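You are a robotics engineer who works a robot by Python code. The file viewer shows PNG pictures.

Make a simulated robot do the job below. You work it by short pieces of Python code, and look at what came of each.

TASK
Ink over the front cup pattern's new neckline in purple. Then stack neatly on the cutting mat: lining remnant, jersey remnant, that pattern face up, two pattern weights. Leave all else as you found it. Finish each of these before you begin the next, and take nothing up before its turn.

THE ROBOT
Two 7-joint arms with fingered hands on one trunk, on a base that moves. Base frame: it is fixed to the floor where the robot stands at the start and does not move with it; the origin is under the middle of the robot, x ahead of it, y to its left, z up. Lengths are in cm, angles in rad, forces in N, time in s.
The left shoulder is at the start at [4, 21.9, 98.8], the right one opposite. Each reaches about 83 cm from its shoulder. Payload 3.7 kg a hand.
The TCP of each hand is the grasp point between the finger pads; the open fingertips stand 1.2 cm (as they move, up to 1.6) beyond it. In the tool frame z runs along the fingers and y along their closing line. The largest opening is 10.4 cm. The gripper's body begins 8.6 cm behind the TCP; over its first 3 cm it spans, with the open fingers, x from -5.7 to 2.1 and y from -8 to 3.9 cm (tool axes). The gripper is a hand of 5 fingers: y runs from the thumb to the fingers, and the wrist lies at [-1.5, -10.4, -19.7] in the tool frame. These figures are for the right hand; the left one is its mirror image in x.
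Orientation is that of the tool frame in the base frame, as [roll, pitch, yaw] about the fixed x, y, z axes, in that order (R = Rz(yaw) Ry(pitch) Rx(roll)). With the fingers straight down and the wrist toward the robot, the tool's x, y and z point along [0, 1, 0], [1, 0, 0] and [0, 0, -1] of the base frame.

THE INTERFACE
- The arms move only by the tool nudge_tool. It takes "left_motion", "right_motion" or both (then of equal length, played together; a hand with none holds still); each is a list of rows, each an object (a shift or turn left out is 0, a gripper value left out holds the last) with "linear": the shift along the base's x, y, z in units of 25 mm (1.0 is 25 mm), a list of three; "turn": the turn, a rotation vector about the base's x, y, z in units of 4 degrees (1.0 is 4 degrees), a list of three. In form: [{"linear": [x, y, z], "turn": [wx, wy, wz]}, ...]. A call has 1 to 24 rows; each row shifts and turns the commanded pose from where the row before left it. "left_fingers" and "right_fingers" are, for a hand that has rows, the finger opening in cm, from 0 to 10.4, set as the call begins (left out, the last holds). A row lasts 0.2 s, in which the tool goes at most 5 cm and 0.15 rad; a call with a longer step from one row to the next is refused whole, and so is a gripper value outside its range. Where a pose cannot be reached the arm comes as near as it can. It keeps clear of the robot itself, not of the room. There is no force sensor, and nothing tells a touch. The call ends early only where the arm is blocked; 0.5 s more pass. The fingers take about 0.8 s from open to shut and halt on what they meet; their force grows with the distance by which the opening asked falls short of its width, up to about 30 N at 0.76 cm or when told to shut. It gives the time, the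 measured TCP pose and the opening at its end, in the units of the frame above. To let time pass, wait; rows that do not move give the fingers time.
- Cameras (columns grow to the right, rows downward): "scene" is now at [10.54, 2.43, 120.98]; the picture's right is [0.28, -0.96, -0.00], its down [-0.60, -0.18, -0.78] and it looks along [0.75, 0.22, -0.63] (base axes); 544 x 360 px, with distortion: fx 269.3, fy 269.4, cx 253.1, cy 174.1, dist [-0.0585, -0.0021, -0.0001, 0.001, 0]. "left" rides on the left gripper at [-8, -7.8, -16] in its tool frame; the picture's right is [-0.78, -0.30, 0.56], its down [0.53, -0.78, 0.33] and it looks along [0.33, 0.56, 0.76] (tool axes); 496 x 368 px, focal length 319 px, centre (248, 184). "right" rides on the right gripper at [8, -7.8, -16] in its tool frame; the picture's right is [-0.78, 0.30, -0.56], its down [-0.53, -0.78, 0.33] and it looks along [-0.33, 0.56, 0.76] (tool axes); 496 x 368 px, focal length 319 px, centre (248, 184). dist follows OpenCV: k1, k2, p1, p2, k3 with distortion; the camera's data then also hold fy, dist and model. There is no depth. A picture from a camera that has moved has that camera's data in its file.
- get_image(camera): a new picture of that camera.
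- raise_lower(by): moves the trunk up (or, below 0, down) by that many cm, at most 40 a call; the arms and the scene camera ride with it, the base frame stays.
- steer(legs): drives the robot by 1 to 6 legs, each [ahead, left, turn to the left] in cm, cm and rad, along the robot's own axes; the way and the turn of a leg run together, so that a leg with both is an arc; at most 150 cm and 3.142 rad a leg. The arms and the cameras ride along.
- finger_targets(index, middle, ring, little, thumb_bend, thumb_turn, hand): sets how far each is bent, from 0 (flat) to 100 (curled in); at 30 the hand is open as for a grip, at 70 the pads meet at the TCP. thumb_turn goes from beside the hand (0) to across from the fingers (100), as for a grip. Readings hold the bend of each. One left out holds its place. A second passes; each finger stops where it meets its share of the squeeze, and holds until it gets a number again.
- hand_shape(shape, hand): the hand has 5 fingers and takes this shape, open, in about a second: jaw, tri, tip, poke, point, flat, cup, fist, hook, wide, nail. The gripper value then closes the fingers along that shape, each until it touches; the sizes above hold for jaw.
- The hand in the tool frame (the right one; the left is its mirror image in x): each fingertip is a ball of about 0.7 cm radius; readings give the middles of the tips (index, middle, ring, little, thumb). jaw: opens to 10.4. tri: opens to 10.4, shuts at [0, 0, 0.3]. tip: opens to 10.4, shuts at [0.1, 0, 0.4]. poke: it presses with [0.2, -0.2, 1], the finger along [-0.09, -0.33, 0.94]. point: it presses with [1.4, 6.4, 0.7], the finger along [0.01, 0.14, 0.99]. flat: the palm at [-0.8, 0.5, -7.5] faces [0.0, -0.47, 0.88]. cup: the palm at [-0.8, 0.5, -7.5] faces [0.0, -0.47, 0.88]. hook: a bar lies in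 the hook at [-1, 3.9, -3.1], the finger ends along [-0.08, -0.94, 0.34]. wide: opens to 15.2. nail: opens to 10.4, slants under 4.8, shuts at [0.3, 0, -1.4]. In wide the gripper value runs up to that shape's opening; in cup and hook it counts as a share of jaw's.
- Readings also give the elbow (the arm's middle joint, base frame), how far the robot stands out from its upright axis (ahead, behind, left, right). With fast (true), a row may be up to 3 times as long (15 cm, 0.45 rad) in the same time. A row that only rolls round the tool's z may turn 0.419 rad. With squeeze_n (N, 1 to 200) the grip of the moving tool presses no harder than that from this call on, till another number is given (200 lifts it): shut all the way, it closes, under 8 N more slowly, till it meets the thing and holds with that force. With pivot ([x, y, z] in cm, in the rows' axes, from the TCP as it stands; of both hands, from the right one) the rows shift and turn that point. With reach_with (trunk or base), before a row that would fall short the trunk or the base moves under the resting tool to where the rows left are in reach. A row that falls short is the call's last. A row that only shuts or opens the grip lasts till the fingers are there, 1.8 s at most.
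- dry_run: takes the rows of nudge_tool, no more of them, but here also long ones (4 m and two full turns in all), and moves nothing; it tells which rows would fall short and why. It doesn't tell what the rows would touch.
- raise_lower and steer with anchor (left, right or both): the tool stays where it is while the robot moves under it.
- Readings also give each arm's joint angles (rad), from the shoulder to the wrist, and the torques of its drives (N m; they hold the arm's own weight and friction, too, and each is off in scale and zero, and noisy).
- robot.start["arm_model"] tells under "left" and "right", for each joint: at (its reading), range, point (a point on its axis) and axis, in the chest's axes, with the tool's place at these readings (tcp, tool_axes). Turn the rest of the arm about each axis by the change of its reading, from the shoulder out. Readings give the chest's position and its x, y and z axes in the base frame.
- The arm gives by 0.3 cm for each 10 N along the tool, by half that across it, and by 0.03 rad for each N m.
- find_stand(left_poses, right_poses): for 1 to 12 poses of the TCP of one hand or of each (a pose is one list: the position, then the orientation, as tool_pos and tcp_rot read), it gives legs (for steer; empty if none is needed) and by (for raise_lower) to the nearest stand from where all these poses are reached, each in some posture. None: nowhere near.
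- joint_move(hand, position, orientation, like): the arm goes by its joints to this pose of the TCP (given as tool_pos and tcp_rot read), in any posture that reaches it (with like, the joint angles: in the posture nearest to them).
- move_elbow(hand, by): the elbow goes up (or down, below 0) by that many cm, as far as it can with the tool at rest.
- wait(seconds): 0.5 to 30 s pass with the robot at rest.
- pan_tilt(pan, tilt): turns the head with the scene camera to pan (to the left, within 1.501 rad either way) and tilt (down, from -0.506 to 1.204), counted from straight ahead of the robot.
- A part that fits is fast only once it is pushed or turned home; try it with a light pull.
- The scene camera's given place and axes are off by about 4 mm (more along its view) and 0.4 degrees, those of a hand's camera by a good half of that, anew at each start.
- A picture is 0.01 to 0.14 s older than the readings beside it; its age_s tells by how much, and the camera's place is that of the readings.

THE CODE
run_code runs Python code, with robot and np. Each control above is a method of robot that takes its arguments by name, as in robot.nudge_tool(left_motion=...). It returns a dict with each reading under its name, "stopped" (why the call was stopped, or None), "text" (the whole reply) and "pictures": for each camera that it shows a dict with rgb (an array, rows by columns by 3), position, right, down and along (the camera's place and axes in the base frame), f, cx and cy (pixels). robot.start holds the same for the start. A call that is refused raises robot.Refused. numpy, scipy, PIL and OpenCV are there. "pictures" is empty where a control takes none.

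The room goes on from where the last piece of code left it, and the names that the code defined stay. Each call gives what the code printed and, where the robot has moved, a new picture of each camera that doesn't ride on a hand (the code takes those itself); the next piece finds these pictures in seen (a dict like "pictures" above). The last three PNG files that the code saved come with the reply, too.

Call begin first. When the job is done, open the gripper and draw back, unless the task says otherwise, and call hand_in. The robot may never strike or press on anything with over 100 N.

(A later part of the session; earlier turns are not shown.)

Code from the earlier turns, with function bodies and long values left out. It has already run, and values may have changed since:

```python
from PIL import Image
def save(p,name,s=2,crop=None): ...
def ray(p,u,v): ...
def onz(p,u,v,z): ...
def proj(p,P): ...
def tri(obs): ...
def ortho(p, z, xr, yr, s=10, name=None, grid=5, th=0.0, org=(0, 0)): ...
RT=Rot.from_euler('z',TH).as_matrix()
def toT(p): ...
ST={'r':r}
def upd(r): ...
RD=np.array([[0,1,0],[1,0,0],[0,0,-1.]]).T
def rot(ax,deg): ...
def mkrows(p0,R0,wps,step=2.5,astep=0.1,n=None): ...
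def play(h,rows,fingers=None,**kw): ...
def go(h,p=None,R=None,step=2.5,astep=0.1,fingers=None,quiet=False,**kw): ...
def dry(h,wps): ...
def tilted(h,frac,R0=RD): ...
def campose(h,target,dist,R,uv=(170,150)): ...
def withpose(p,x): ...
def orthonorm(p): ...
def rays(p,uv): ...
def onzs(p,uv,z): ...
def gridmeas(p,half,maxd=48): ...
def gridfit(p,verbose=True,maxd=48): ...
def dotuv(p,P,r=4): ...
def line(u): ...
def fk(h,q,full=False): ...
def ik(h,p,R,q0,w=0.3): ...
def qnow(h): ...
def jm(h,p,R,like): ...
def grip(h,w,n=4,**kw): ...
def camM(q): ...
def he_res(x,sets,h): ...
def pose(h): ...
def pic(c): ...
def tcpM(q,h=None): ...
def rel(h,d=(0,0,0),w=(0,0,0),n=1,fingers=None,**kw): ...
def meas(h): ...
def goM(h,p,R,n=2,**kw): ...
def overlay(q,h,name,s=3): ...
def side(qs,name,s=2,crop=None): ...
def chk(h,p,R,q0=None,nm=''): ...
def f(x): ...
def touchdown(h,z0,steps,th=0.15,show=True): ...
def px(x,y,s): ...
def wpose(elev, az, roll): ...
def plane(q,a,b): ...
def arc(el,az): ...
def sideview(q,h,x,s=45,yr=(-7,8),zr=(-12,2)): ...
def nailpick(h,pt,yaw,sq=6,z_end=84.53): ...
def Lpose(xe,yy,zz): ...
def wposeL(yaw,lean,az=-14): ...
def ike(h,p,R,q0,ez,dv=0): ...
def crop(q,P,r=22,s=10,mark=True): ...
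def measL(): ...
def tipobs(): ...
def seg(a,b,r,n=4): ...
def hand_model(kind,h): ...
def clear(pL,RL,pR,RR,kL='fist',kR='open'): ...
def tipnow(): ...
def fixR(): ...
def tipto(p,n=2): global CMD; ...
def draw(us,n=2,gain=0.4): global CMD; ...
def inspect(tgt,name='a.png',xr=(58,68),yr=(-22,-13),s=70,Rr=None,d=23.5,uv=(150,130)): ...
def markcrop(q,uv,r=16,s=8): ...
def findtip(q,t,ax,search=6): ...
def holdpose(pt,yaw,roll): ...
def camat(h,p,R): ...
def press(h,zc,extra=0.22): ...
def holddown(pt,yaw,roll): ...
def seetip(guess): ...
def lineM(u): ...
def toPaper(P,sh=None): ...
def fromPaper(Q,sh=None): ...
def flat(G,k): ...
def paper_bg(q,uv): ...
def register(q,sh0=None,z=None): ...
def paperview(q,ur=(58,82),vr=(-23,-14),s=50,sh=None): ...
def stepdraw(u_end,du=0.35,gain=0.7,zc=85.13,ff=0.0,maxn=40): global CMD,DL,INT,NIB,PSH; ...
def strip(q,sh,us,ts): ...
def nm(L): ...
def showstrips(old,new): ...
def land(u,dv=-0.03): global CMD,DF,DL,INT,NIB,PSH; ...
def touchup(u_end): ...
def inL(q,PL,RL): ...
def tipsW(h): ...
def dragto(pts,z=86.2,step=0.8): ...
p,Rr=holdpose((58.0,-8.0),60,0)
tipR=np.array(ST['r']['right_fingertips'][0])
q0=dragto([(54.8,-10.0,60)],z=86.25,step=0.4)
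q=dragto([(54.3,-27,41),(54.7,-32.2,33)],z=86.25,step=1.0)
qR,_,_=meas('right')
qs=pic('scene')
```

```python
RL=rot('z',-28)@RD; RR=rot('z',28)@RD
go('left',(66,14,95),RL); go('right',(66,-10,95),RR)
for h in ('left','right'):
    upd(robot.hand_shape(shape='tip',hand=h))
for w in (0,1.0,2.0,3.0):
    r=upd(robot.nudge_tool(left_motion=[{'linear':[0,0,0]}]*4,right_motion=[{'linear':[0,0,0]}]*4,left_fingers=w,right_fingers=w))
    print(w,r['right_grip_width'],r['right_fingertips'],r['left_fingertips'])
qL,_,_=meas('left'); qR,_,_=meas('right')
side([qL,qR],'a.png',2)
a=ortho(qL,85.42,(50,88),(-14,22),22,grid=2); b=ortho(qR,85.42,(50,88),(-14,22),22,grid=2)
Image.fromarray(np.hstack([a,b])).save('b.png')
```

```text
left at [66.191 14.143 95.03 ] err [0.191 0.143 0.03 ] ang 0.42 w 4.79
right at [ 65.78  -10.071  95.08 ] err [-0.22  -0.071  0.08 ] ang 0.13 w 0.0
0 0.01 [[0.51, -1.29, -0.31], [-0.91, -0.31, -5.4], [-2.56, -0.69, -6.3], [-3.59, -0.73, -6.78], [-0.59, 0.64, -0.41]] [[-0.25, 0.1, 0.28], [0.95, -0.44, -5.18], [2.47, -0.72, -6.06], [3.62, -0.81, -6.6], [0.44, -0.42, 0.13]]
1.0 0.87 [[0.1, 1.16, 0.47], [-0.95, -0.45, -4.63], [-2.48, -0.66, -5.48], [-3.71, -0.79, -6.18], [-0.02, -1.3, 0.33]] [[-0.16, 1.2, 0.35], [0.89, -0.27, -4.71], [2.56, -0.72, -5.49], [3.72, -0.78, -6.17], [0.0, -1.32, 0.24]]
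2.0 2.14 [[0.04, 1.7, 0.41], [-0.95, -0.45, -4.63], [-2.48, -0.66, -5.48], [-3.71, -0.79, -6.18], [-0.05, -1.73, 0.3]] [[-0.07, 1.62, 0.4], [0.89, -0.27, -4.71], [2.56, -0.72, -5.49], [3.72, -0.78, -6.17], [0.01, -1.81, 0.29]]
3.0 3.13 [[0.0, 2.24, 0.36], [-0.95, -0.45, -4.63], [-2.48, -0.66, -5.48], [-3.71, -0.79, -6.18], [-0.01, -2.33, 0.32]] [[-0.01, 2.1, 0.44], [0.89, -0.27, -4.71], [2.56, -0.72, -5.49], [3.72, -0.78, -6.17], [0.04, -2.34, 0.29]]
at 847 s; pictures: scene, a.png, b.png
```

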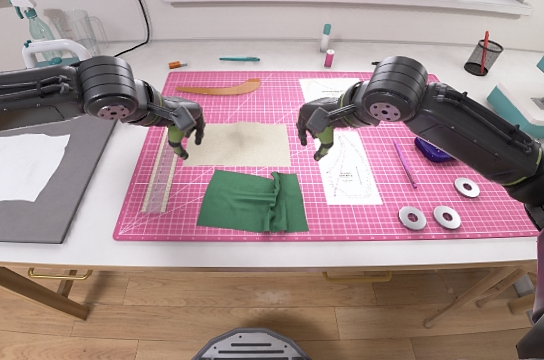

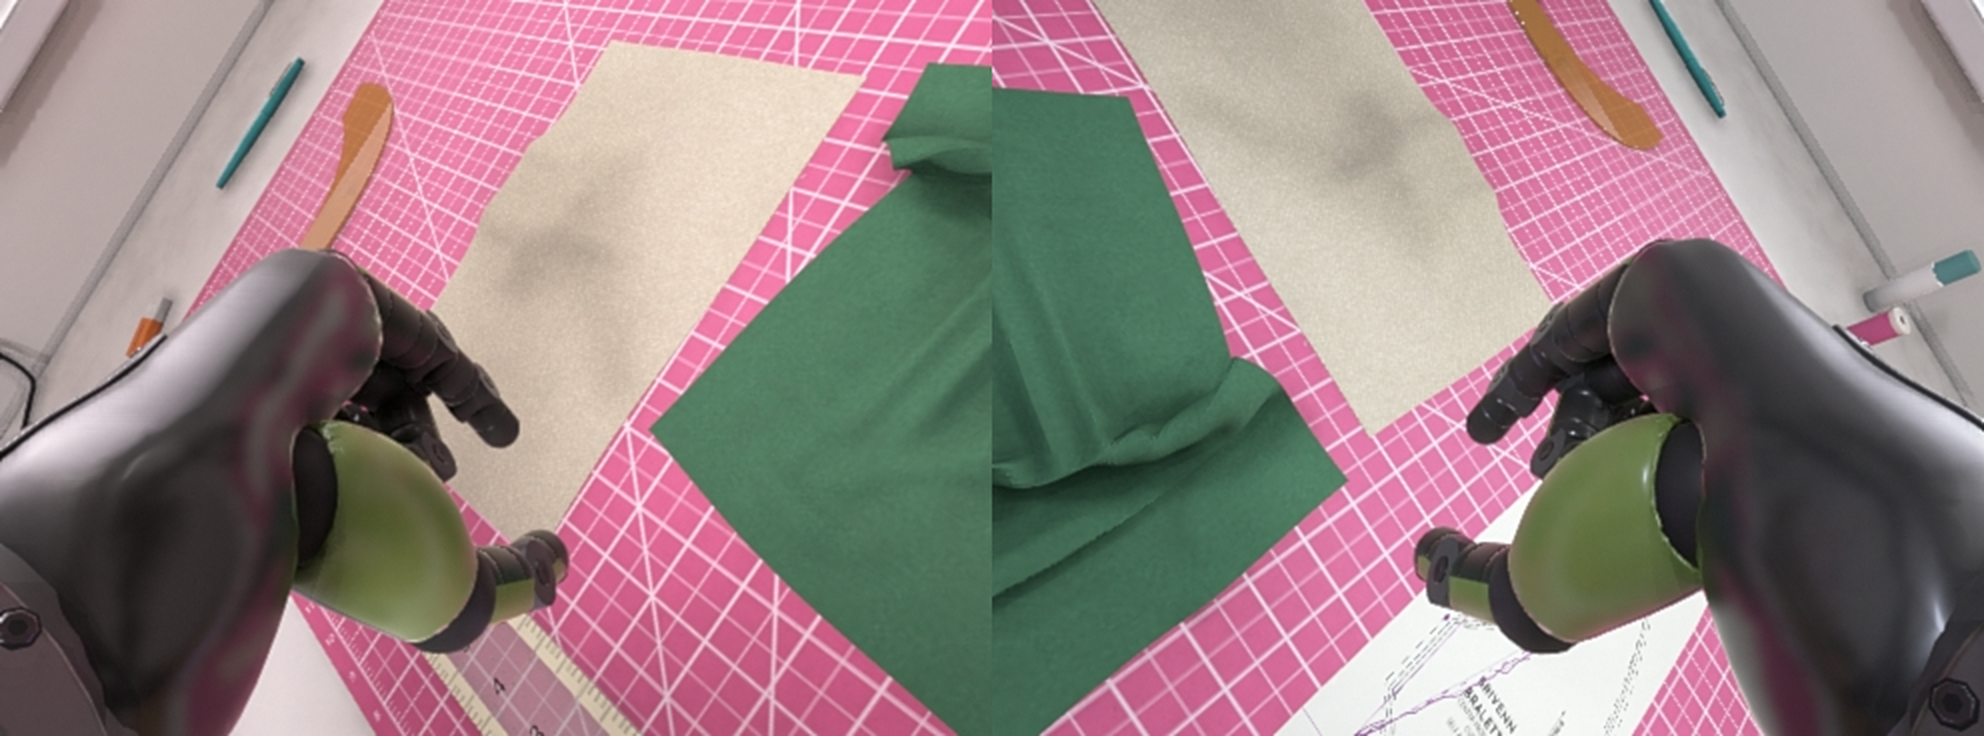

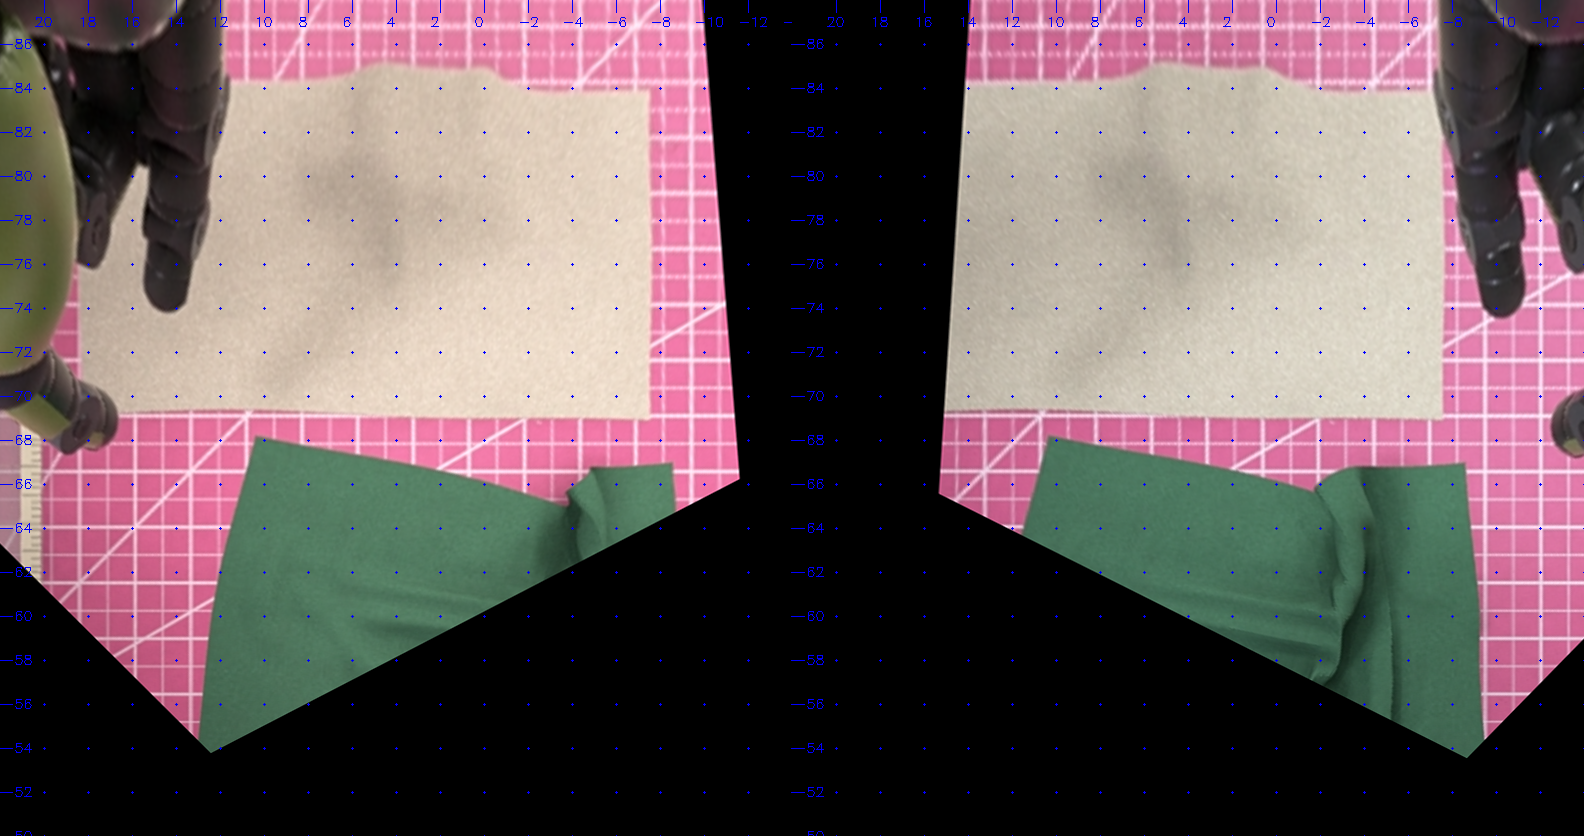

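```python
def play2(rl,rr,fl=None,fr=None,**kw):
    assert len(rl)==len(rr)
    for i in range(0,len(rl),24):
        a=dict(left_motion=rl[i:i+24],right_motion=rr[i:i+24]); a.update(kw)
        if i==0 and fl is not None: a['left_fingers']=fl
        if i==0 and fr is not None: a['right_fingers']=fr
        r=upd(robot.nudge_tool(**a))
        if r['stopped']: break
    return r
def M(h):
    try:
        q,P,R=meas(h)
        P0,R0=pose(h)
        if np.linalg.norm(P-P0)>0.6: print('gridfit off',h,P-P0); return q['raw'],P0,R0
        return q,P,R
    except Exception as e:
        print('nogrid',h); return (pic(h),*pose(h))
def go2(wl,wr,n,cam=True,show=True,**kw):
    (qL,PL,RL_),(qR,PR,RR_)=(M('left'),M('right')) if cam else ((0,*pose('left')),(0,*pose('right')))
    play2(mkrows(PL,RL_,wl,n=n),mkrows(PR,RR_,wr,n=n),**kw)
    (qL,PL,RL_),(qR,PR,RR_)=M('left'),M('right')
    if show: print('L',PL,'e',PL-np.array(wl[-1][0]),'R',PR,'e',PR-np.array(wr[-1][0]))
    return qL,qR
def rel2(dl,dr,n=2,**kw):
    f=lambda d:[{'linear':(RT@np.array(d,float)/n/2.5).tolist()}]*n
    return play2(f(dl),f(dr),**kw)
for h in ('left','right'):
    upd(robot.hand_shape(shape='tri',hand=h))
for w in (0,1.0,2.0,3.0):
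    r=rel2((0,0,0),(0,0,0),n=4,fl=w,fr=w)
    print(w,r['right_grip_width'],r['right_fingertips'],r['left_fingertips'])
qL,qR=go2([((80.5,15.0,89),RL)],[((80.3,-4.3,89),RR)],8)
print(clear(*pose('left'),*pose('right'),'open','open'))
side([qL,qR],'a.png',2)
```

```text
0 2.54 [[0.94, 5.56, 0.35], [-0.74, 0.28, 0.42], [-2.48, -0.66, -5.48], [-3.6, -0.71, -6.23], [0.01, -0.96, 0.25]] [[-0.91, 0.17, 0.42], [0.9, 0.02, 0.17], [2.55, -0.67, -6.41], [3.56, -0.55, -6.89], [0.04, -0.06, -0.04]]
1.0 0.87 [[0.78, 1.18, 0.39], [-0.86, 1.22, 0.4], [-2.48, -0.66, -5.48], [-3.67, -0.81, -6.17], [-0.02, -1.23, 0.29]] [[-0.87, 1.17, 0.46], [0.91, 1.26, 0.41], [2.49, -0.73, -5.62], [3.56, -0.85, -6.22], [-0.01, -1.26, 0.31]]
2.0 1.88 [[0.79, 1.66, 0.44], [-0.78, 1.69, 0.45], [-2.48, -0.66, -5.48], [-3.67, -0.81, -6.17], [-0.04, -1.68, 0.29]] [[-0.93, 1.72, 0.39], [0.95, 1.76, 0.41], [2.49, -0.73, -5.62], [3.56, -0.85, -6.22], [-0.04, -1.77, 0.31]]
3.0 2.93 [[0.8, 2.27, 0.44], [-0.86, 2.17, 0.42], [-2.48, -0.66, -5.48], [-3.67, -0.81, -6.17], [-0.11, -2.29, 0.33]] [[-0.86, 2.16, 0.46], [0.95, 2.2, 0.39], [2.49, -0.73, -5.62], [3.56, -0.85, -6.22], [0.03, -2.23, 0.32]]
L [80.356 14.857 89.078] e [-0.144 -0.143  0.078] R [80.455 -4.436 88.953] e [ 0.155 -0.136 -0.047]
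4.0344580392189116
at 862 s; pictures: scene, a.png
```

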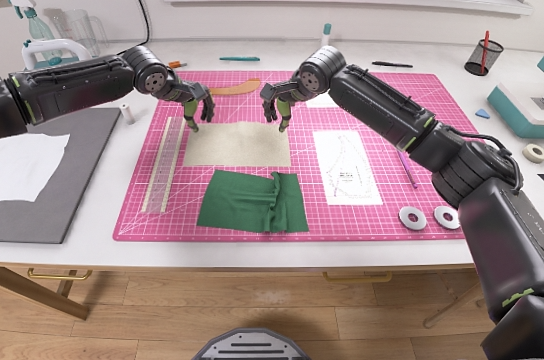

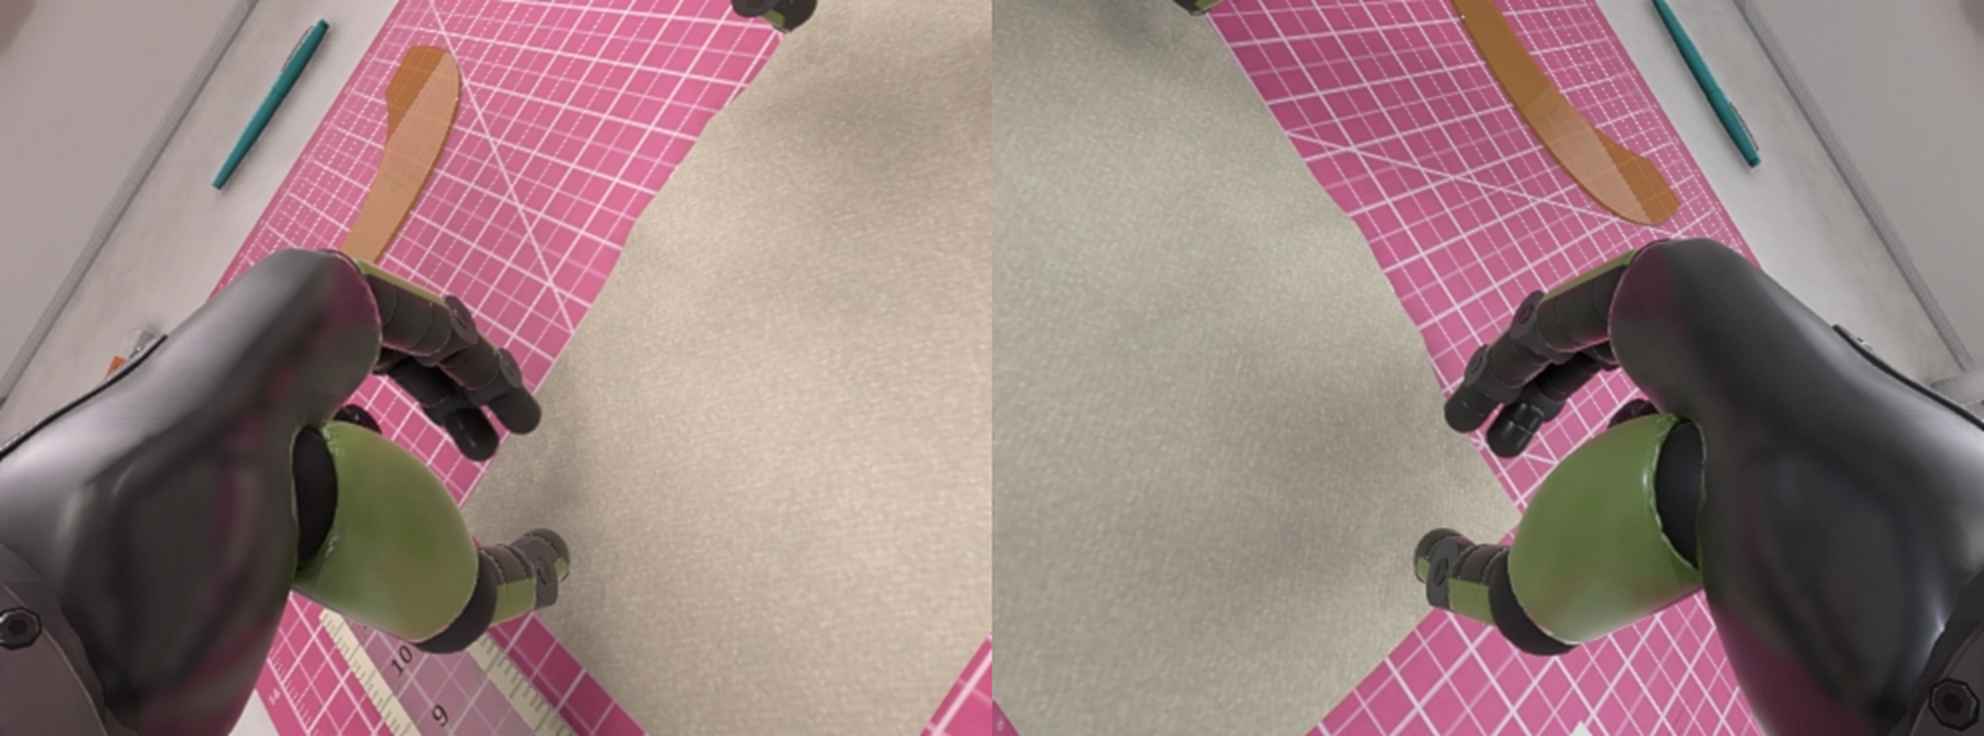

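```python
go2([((80.6,15.0,87.0),RL)],[((80.3,-4.3,87.0),RR)],4)
qL,qR=go2([((80.6,15.0,86.45),RL)],[((80.3,-4.3,86.45),RR)],3)
rel2((0,0.28,0),(0,-0.28,0),n=3)
qL1,qR1=M('left')[0],M('right')[0]
print(tcpM(qL1)[0],tcpM(qR1)[0])
side([qL,qL1],'a.png',2)
```

```text
L [80.71  15.03  86.975] e [ 0.11   0.03  -0.025] R [80.442 -4.108 86.938] e [ 0.142  0.192 -0.062]
L [80.576 15.014 86.526] e [-0.024  0.014  0.076] R [80.224 -4.284 86.529] e [-0.076  0.016  0.079]
[80.608 15.228 86.524] [80.247 -4.538 86.525]
at 866 s; pictures: scene, a.png
```

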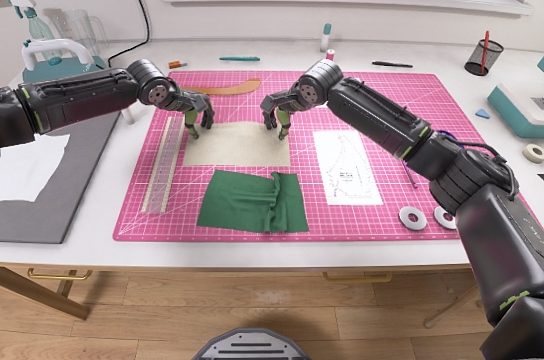

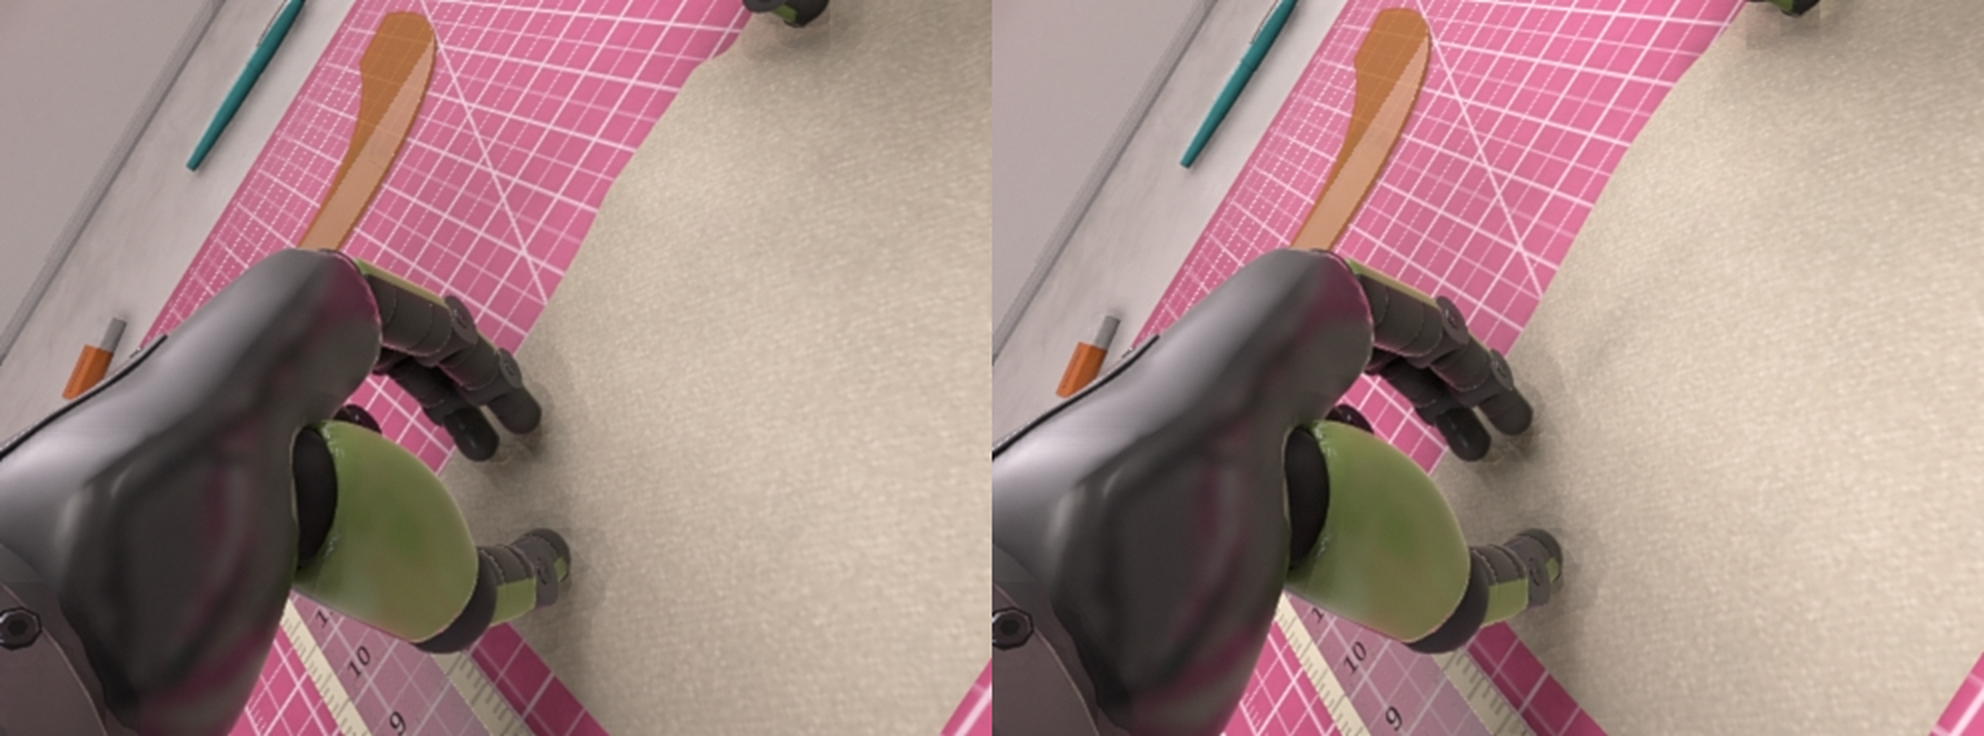

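```python
rel2((0,0.17,0),(0,-0.17,0),n=3)
rel2((0,0,1.0),(0,0,1.0),n=3)
qL,qR=go2([((68,14,95),RL)],[((68,-8,95),RR)],8)
side([qL,qR],'a.png',2)
a=ortho(qL,85.42,(50,88),(-14,22),22,grid=2); b=ortho(qR,85.42,(50,88),(-14,22),22,grid=2)
Image.fromarray(np.hstack([a,b])).save('b.png')
```

```text
L [68.095 14.043 95.011] e [0.095 0.043 0.011] R [67.865 -8.122 95.047] e [-0.135 -0.122  0.047]
at 871 s; pictures: scene, a.png, b.png
```

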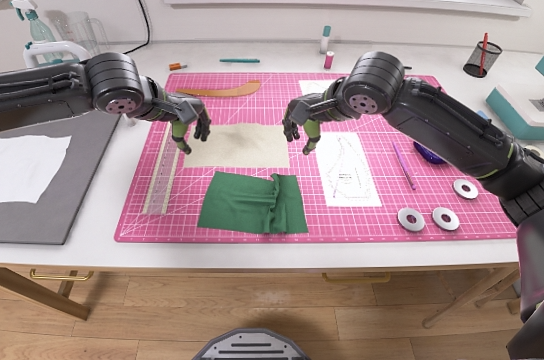

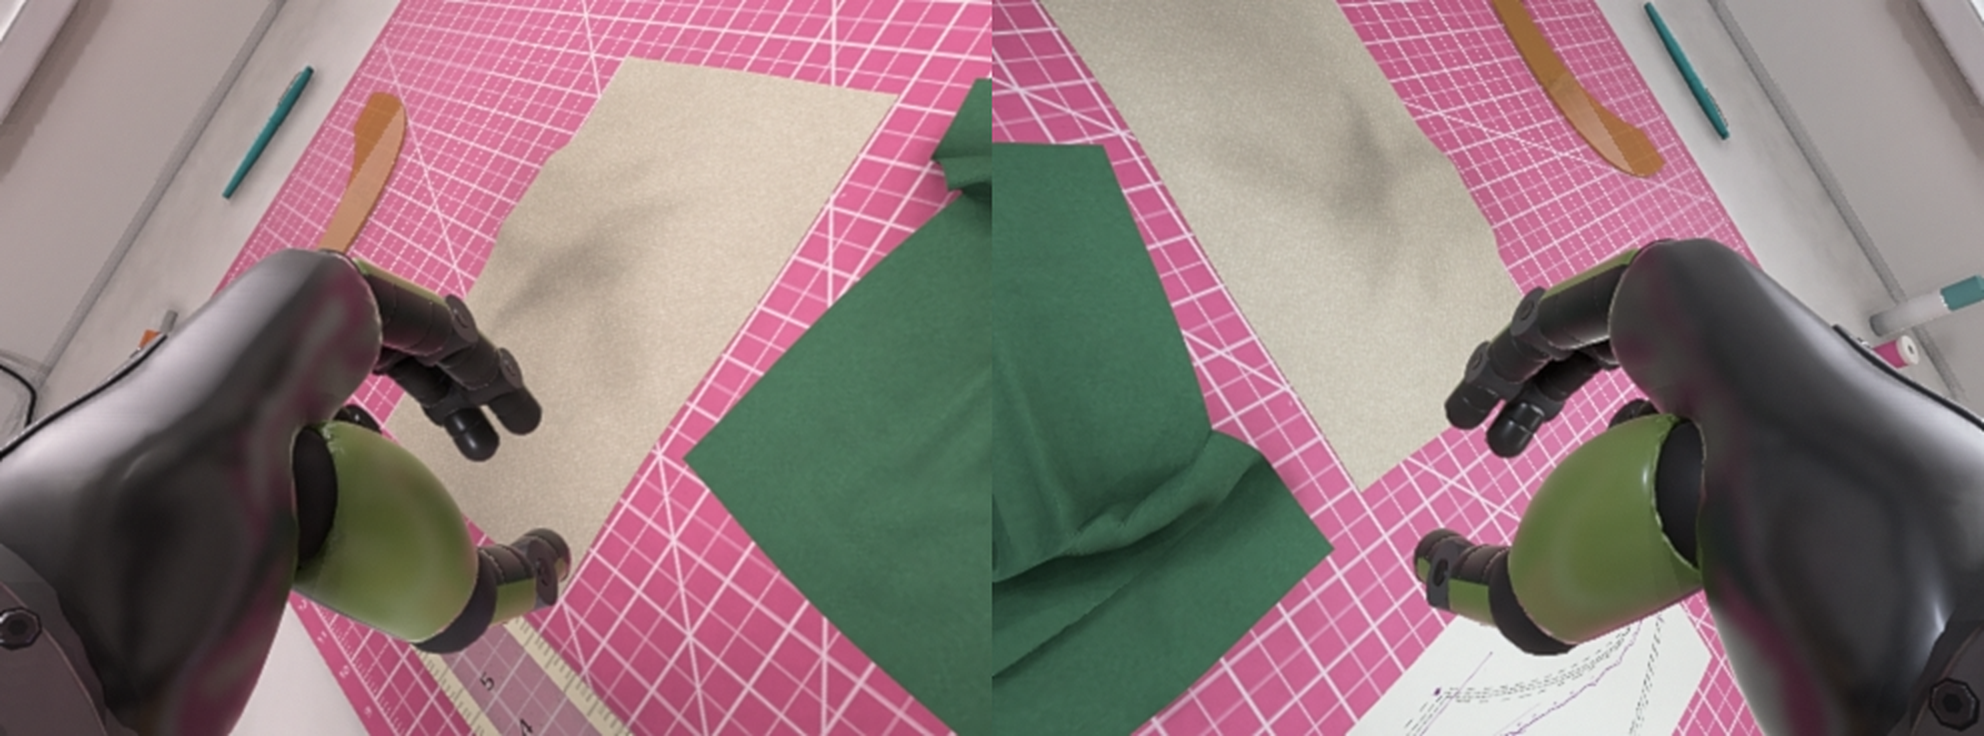

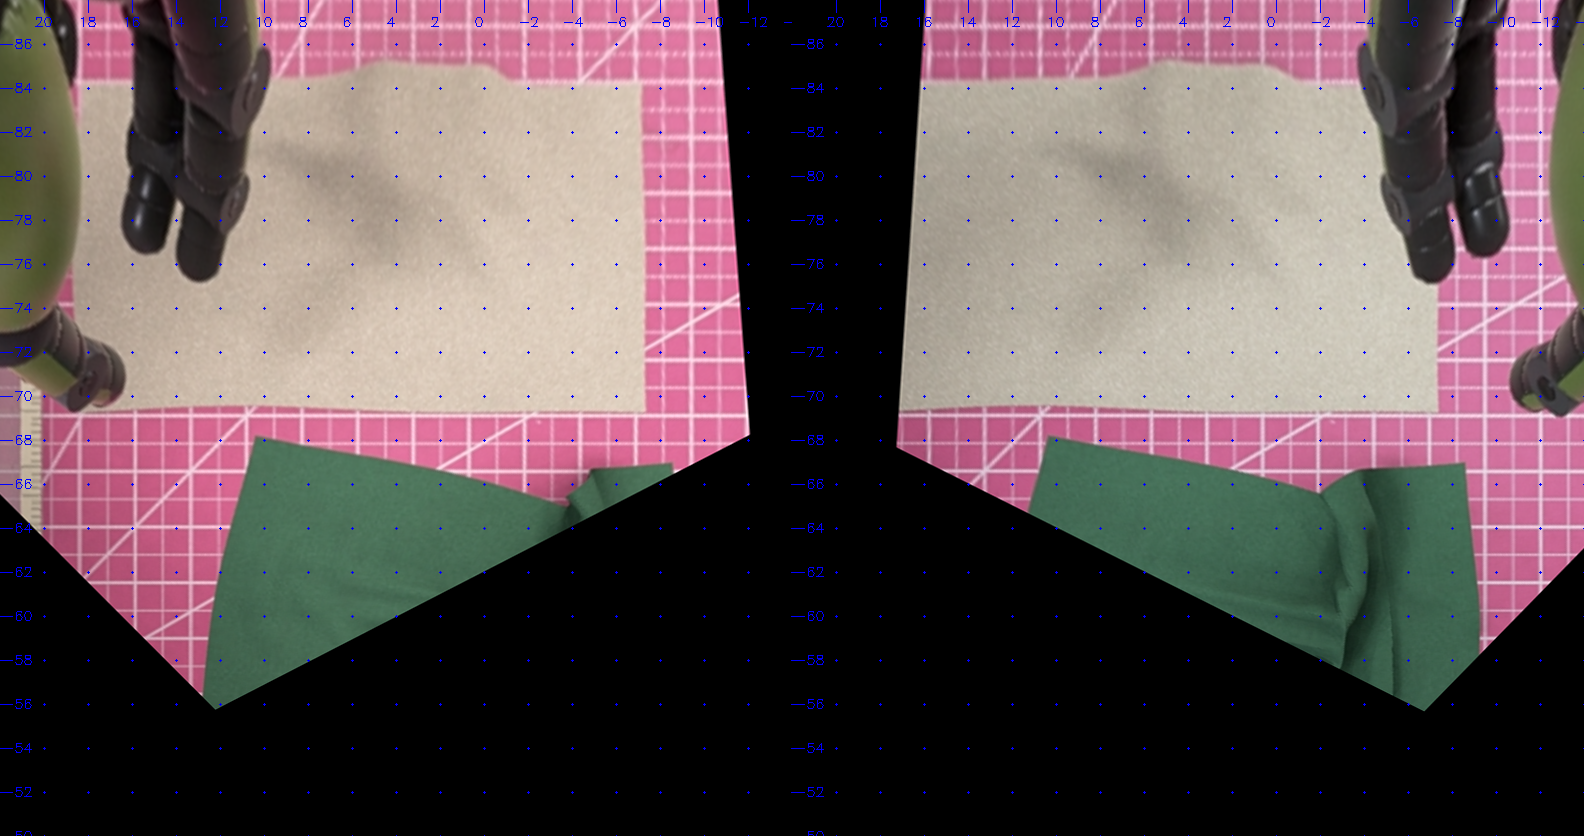

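```python
RL2=rot('z',-39)@RD
aL=np.radians(-11); eu=np.array([np.cos(aL),np.sin(aL)]); ev=np.array([-np.sin(aL),np.cos(aL)])
# left piece of cloth is turned: its edges run along ev (far edge) and eu (left edge)
cL=np.array([68.15,10.35]); tL=cL-2.85*eu-1.55*ev
tR=np.array([64.05,-7.3]); print(tL,tR)
go2([((*tL,90),RL2)],[((*tR,90),RR)],5)
qL,qR=go2([((*tL,87.1),RL2)],[((*tR,87.1),RR)],4)
qL,qR=go2([((*tL,86.45),RL2)],[((*tR,86.45),RR)],3)
side([qL,qR],'a.png',2)
```

```text
[65.057  9.372] [64.05 -7.3 ]
L [65.006  9.294 90.091] e [-0.051 -0.078  0.091] R [64.017 -7.203 90.098] e [-0.033  0.097  0.098]
L [65.123  9.449 87.078] e [ 0.066  0.076 -0.022] R [64.163 -7.325 87.077] e [ 0.113 -0.025 -0.023]
L [65.056  9.404 86.578] e [-0.001  0.032  0.128] R [64.013 -7.301 86.478] e [-0.037 -0.001  0.028]
at 876 s; pictures: scene, a.png
```

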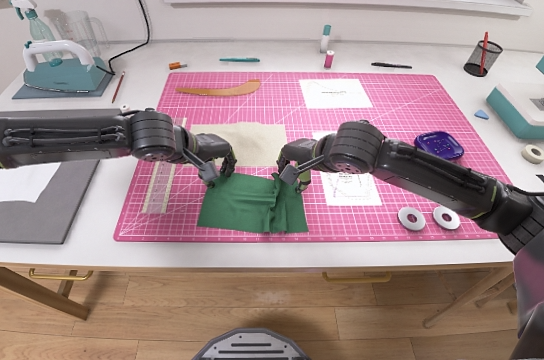

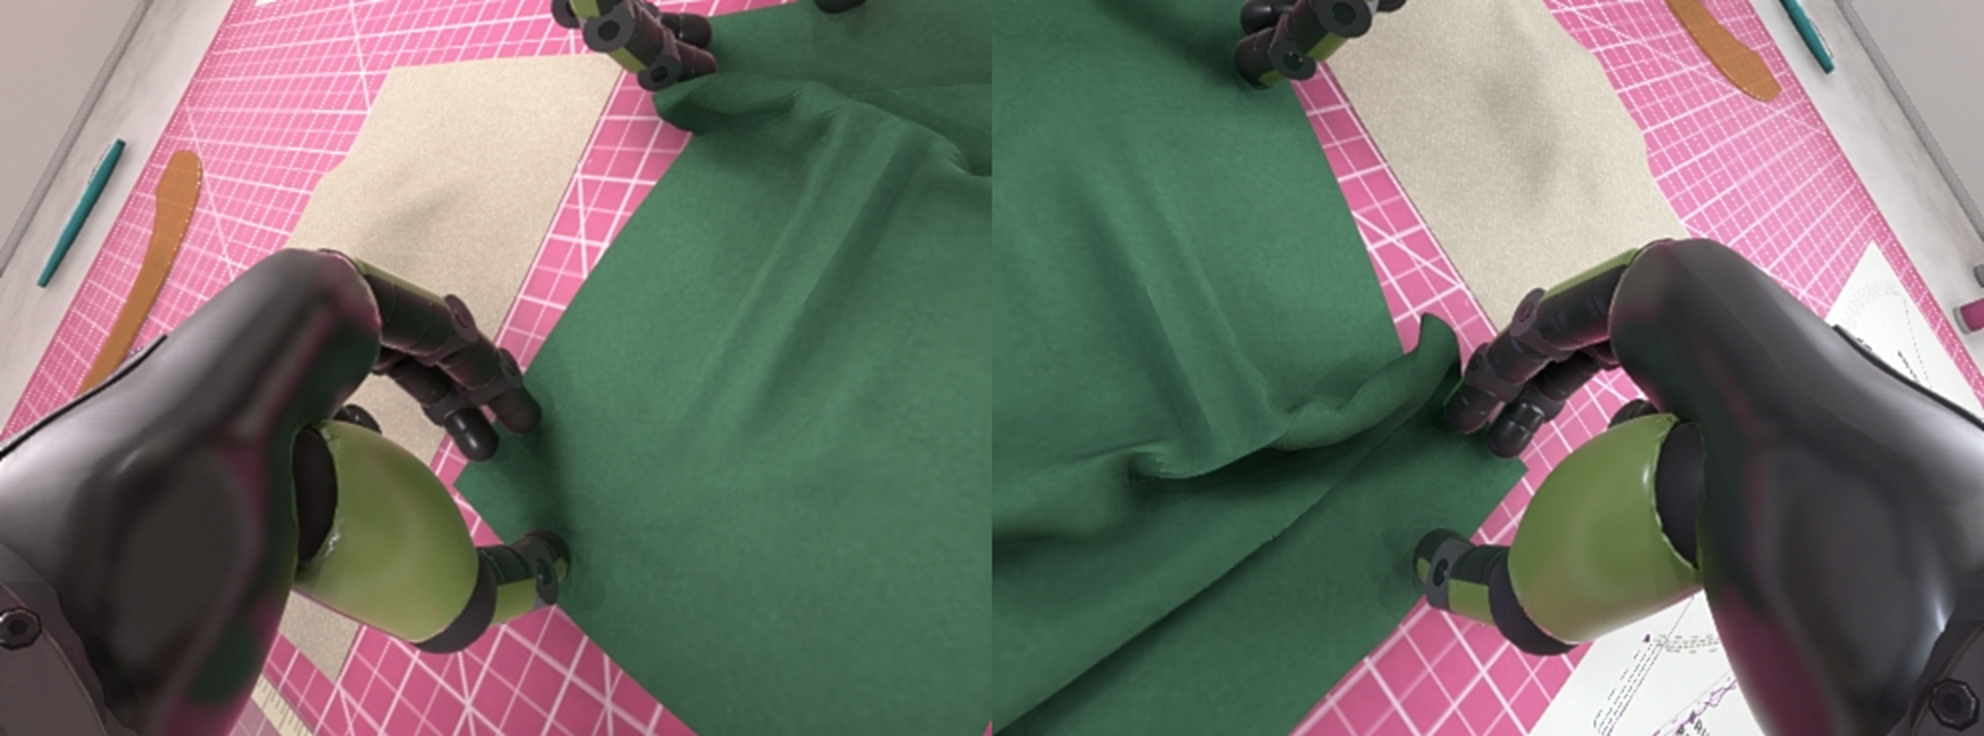

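```python
rel2((0,0,-0.12),(0,0,-0.06),n=2)
r=rel2((0,0,0),(0,0,0),n=7,fl=0,fr=0,squeeze_n=12)
print(r['left_grip_width'],r['right_grip_width'],r['left_fingertips'],r['right_fingertips'])
qL,PL,_=M('left'); qR,PR,_=M('right'); print(PL,PR)
side([qL,qR],'a.png',2)
```

```text
0.0 0.01 [[-0.97, 0.04, 0.29], [0.81, 0.22, 0.46], [2.53, -0.78, -5.74], [3.6, -0.71, -6.29], [-0.07, -1.03, 0.43]] [[1.01, 0.2, 0.37], [-0.97, 0.31, 0.54], [-2.48, -0.66, -5.48], [-3.67, -0.81, -6.17], [0.07, -0.96, 0.42]]
[64.982  9.344 86.594] [64.146 -7.283 86.564]
at 879 s; pictures: scene, a.png
```

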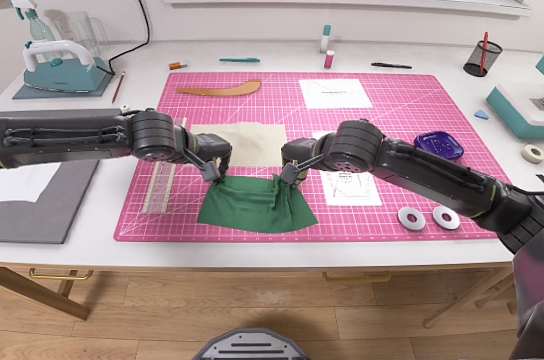

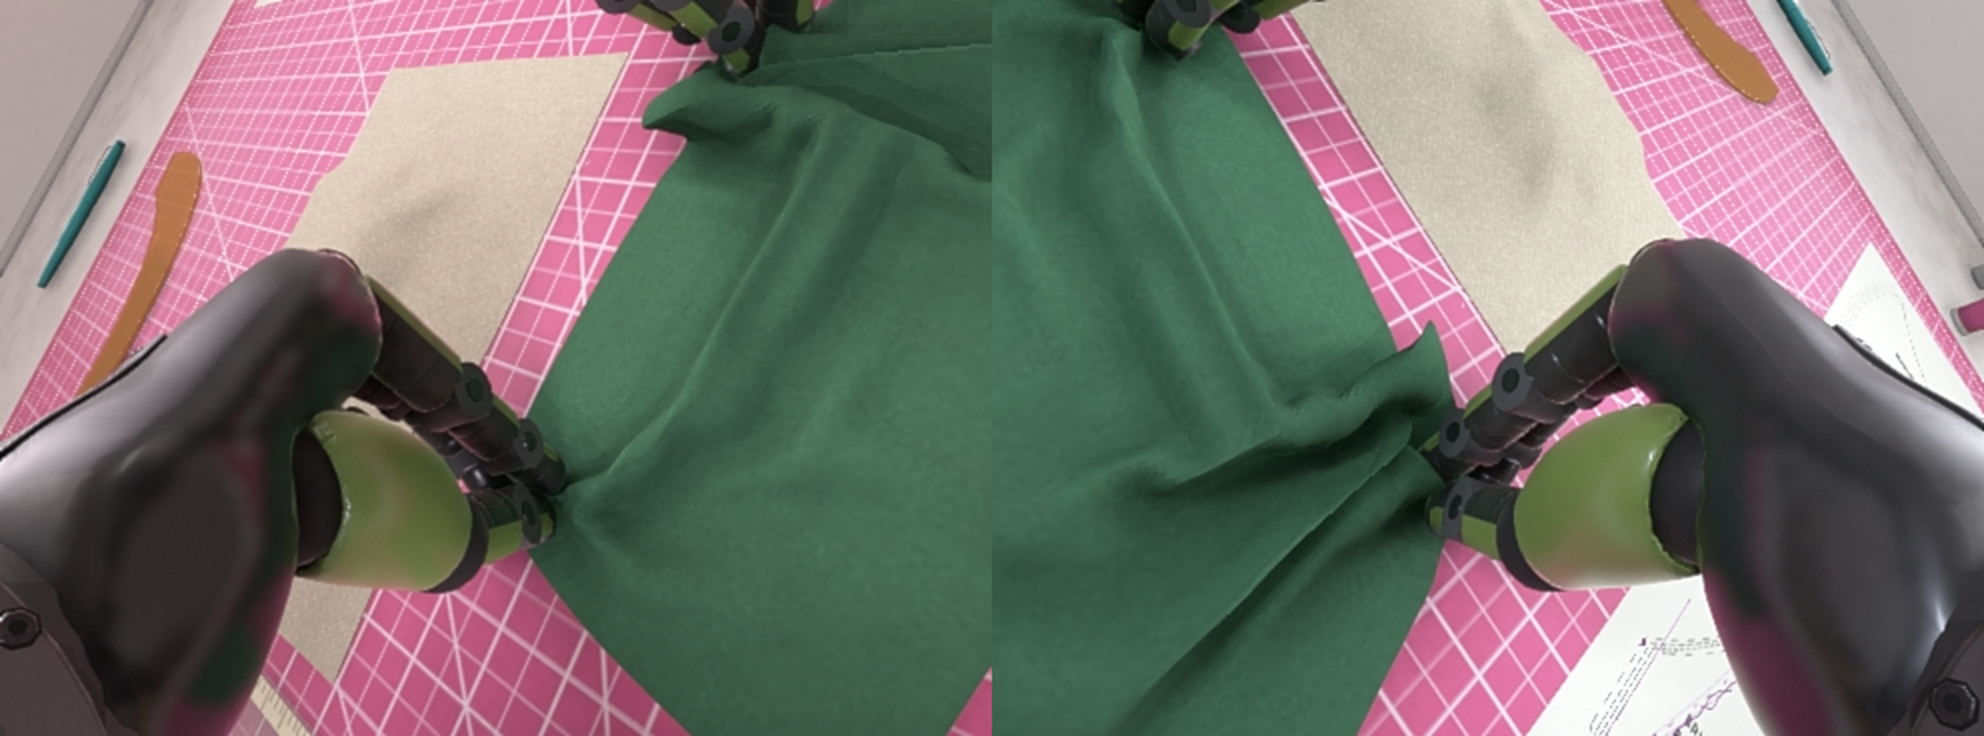

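```python
rel2((0,0,1.0),(0,0,1.0),n=3)
qL,qR=go2([((64,12.5,91),rot('z',-33)@RD)],[((64,-7.0,91),RR)],6)
r=ST['r'];print(r['left_fingertips'],r['right_fingertips'])
side([qL,qR],'a.png',2)
qs=pic('scene'); save(qs,'b.png',5,(150,110,350,260))
```

```text
L [64.047 12.567 90.968] e [ 0.047  0.067 -0.032] R [64.012 -6.873 91.038] e [0.012 0.127 0.038]
[[-0.87, -0.08, 0.23], [0.72, 0.03, 0.56], [2.54, -0.47, -6.59], [3.71, -0.54, -6.92], [-0.01, -0.97, 0.41]] [[1.01, 0.17, 0.46], [-0.74, 0.24, 0.49], [-2.52, -0.38, -6.61], [-3.7, -0.63, -7.09], [0.05, -0.95, 0.41]]
at 885 s; pictures: scene, a.png, b.png
```

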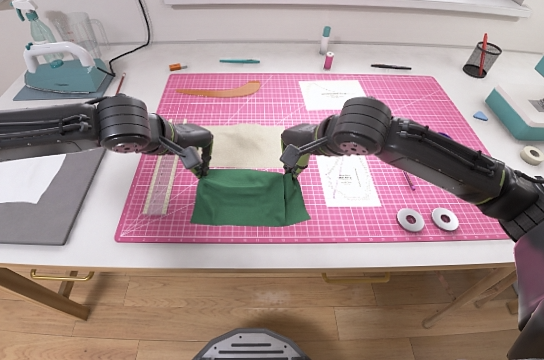

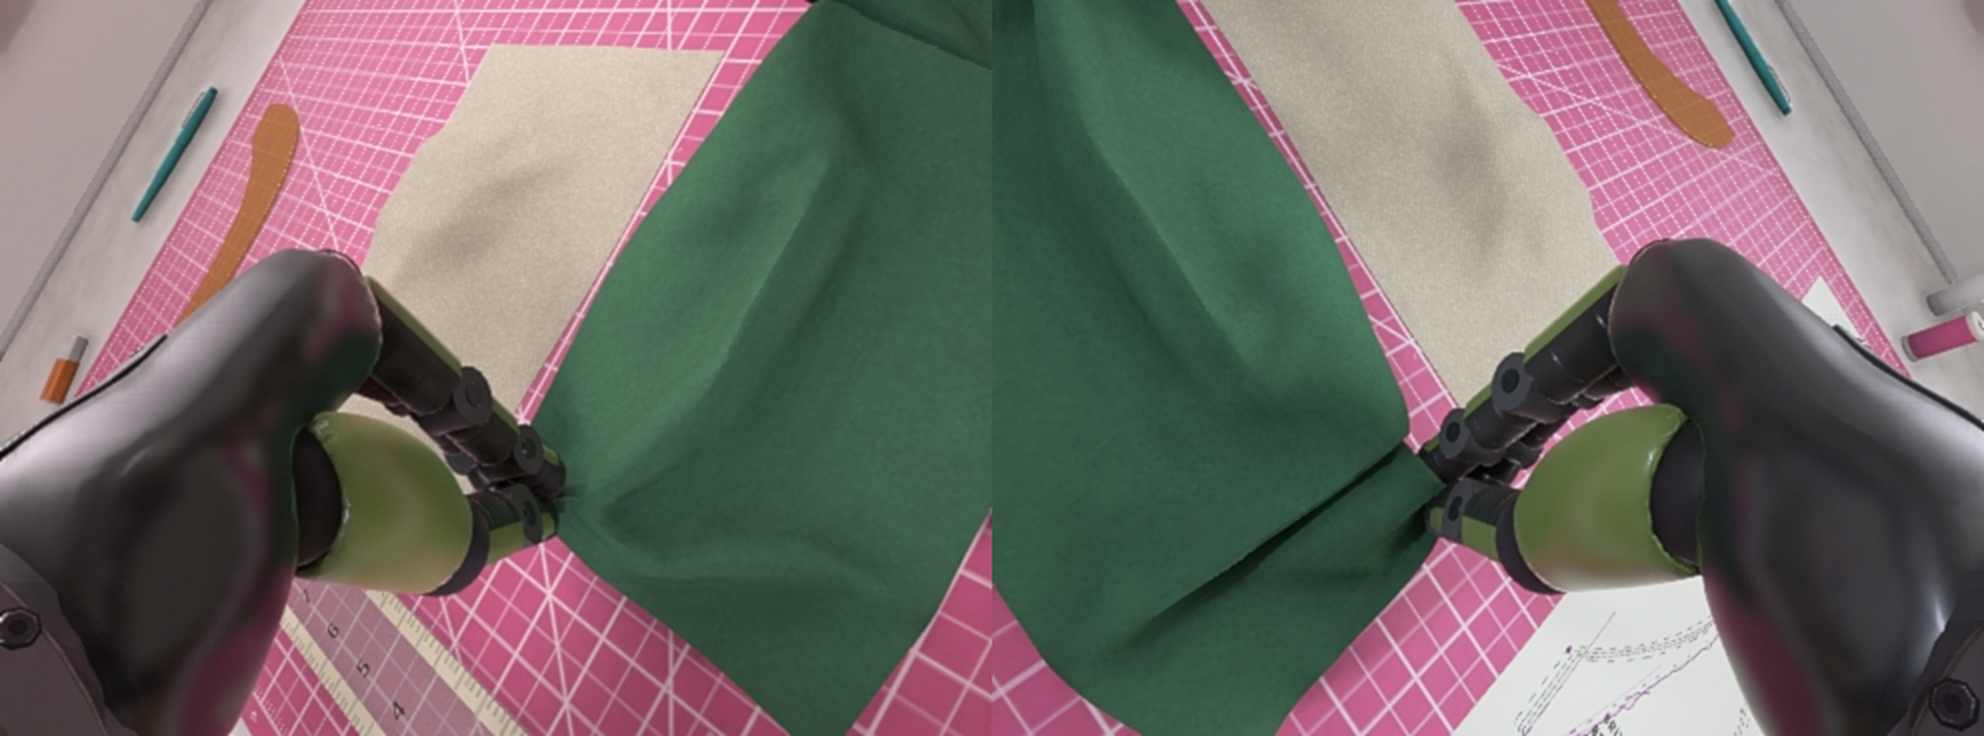

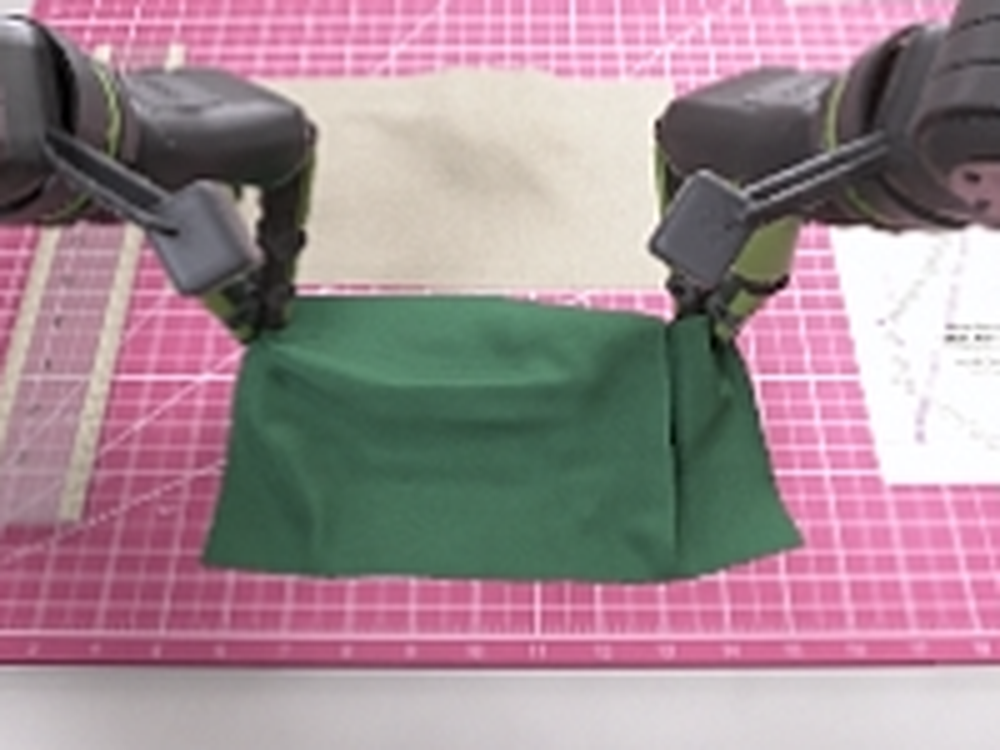

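```python
qL,qR=go2([((63,15.0,95),rot('z',-30)@RD)],[((63,-7.0,95),RR)],8)
r=ST['r'];print(r['left_fingertips'],r['right_fingertips'])
side([qL,qR],'a.png',2)
qs=pic('scene'); save(qs,'b.png',5,(150,110,350,260))
```

```text
L [63.024 15.038 94.944] e [ 0.024  0.038 -0.056] R [62.919 -6.966 94.991] e [-0.081  0.034 -0.009]
[[-0.87, -0.08, 0.23], [0.72, 0.03, 0.56], [2.54, -0.47, -6.59], [3.71, -0.54, -6.92], [-0.01, -0.97, 0.41]] [[1.01, 0.17, 0.46], [-0.74, 0.24, 0.49], [-2.52, -0.38, -6.61], [-3.7, -0.63, -7.09], [0.05, -0.95, 0.41]]
at 889 s; pictures: scene, a.png, b.png
```

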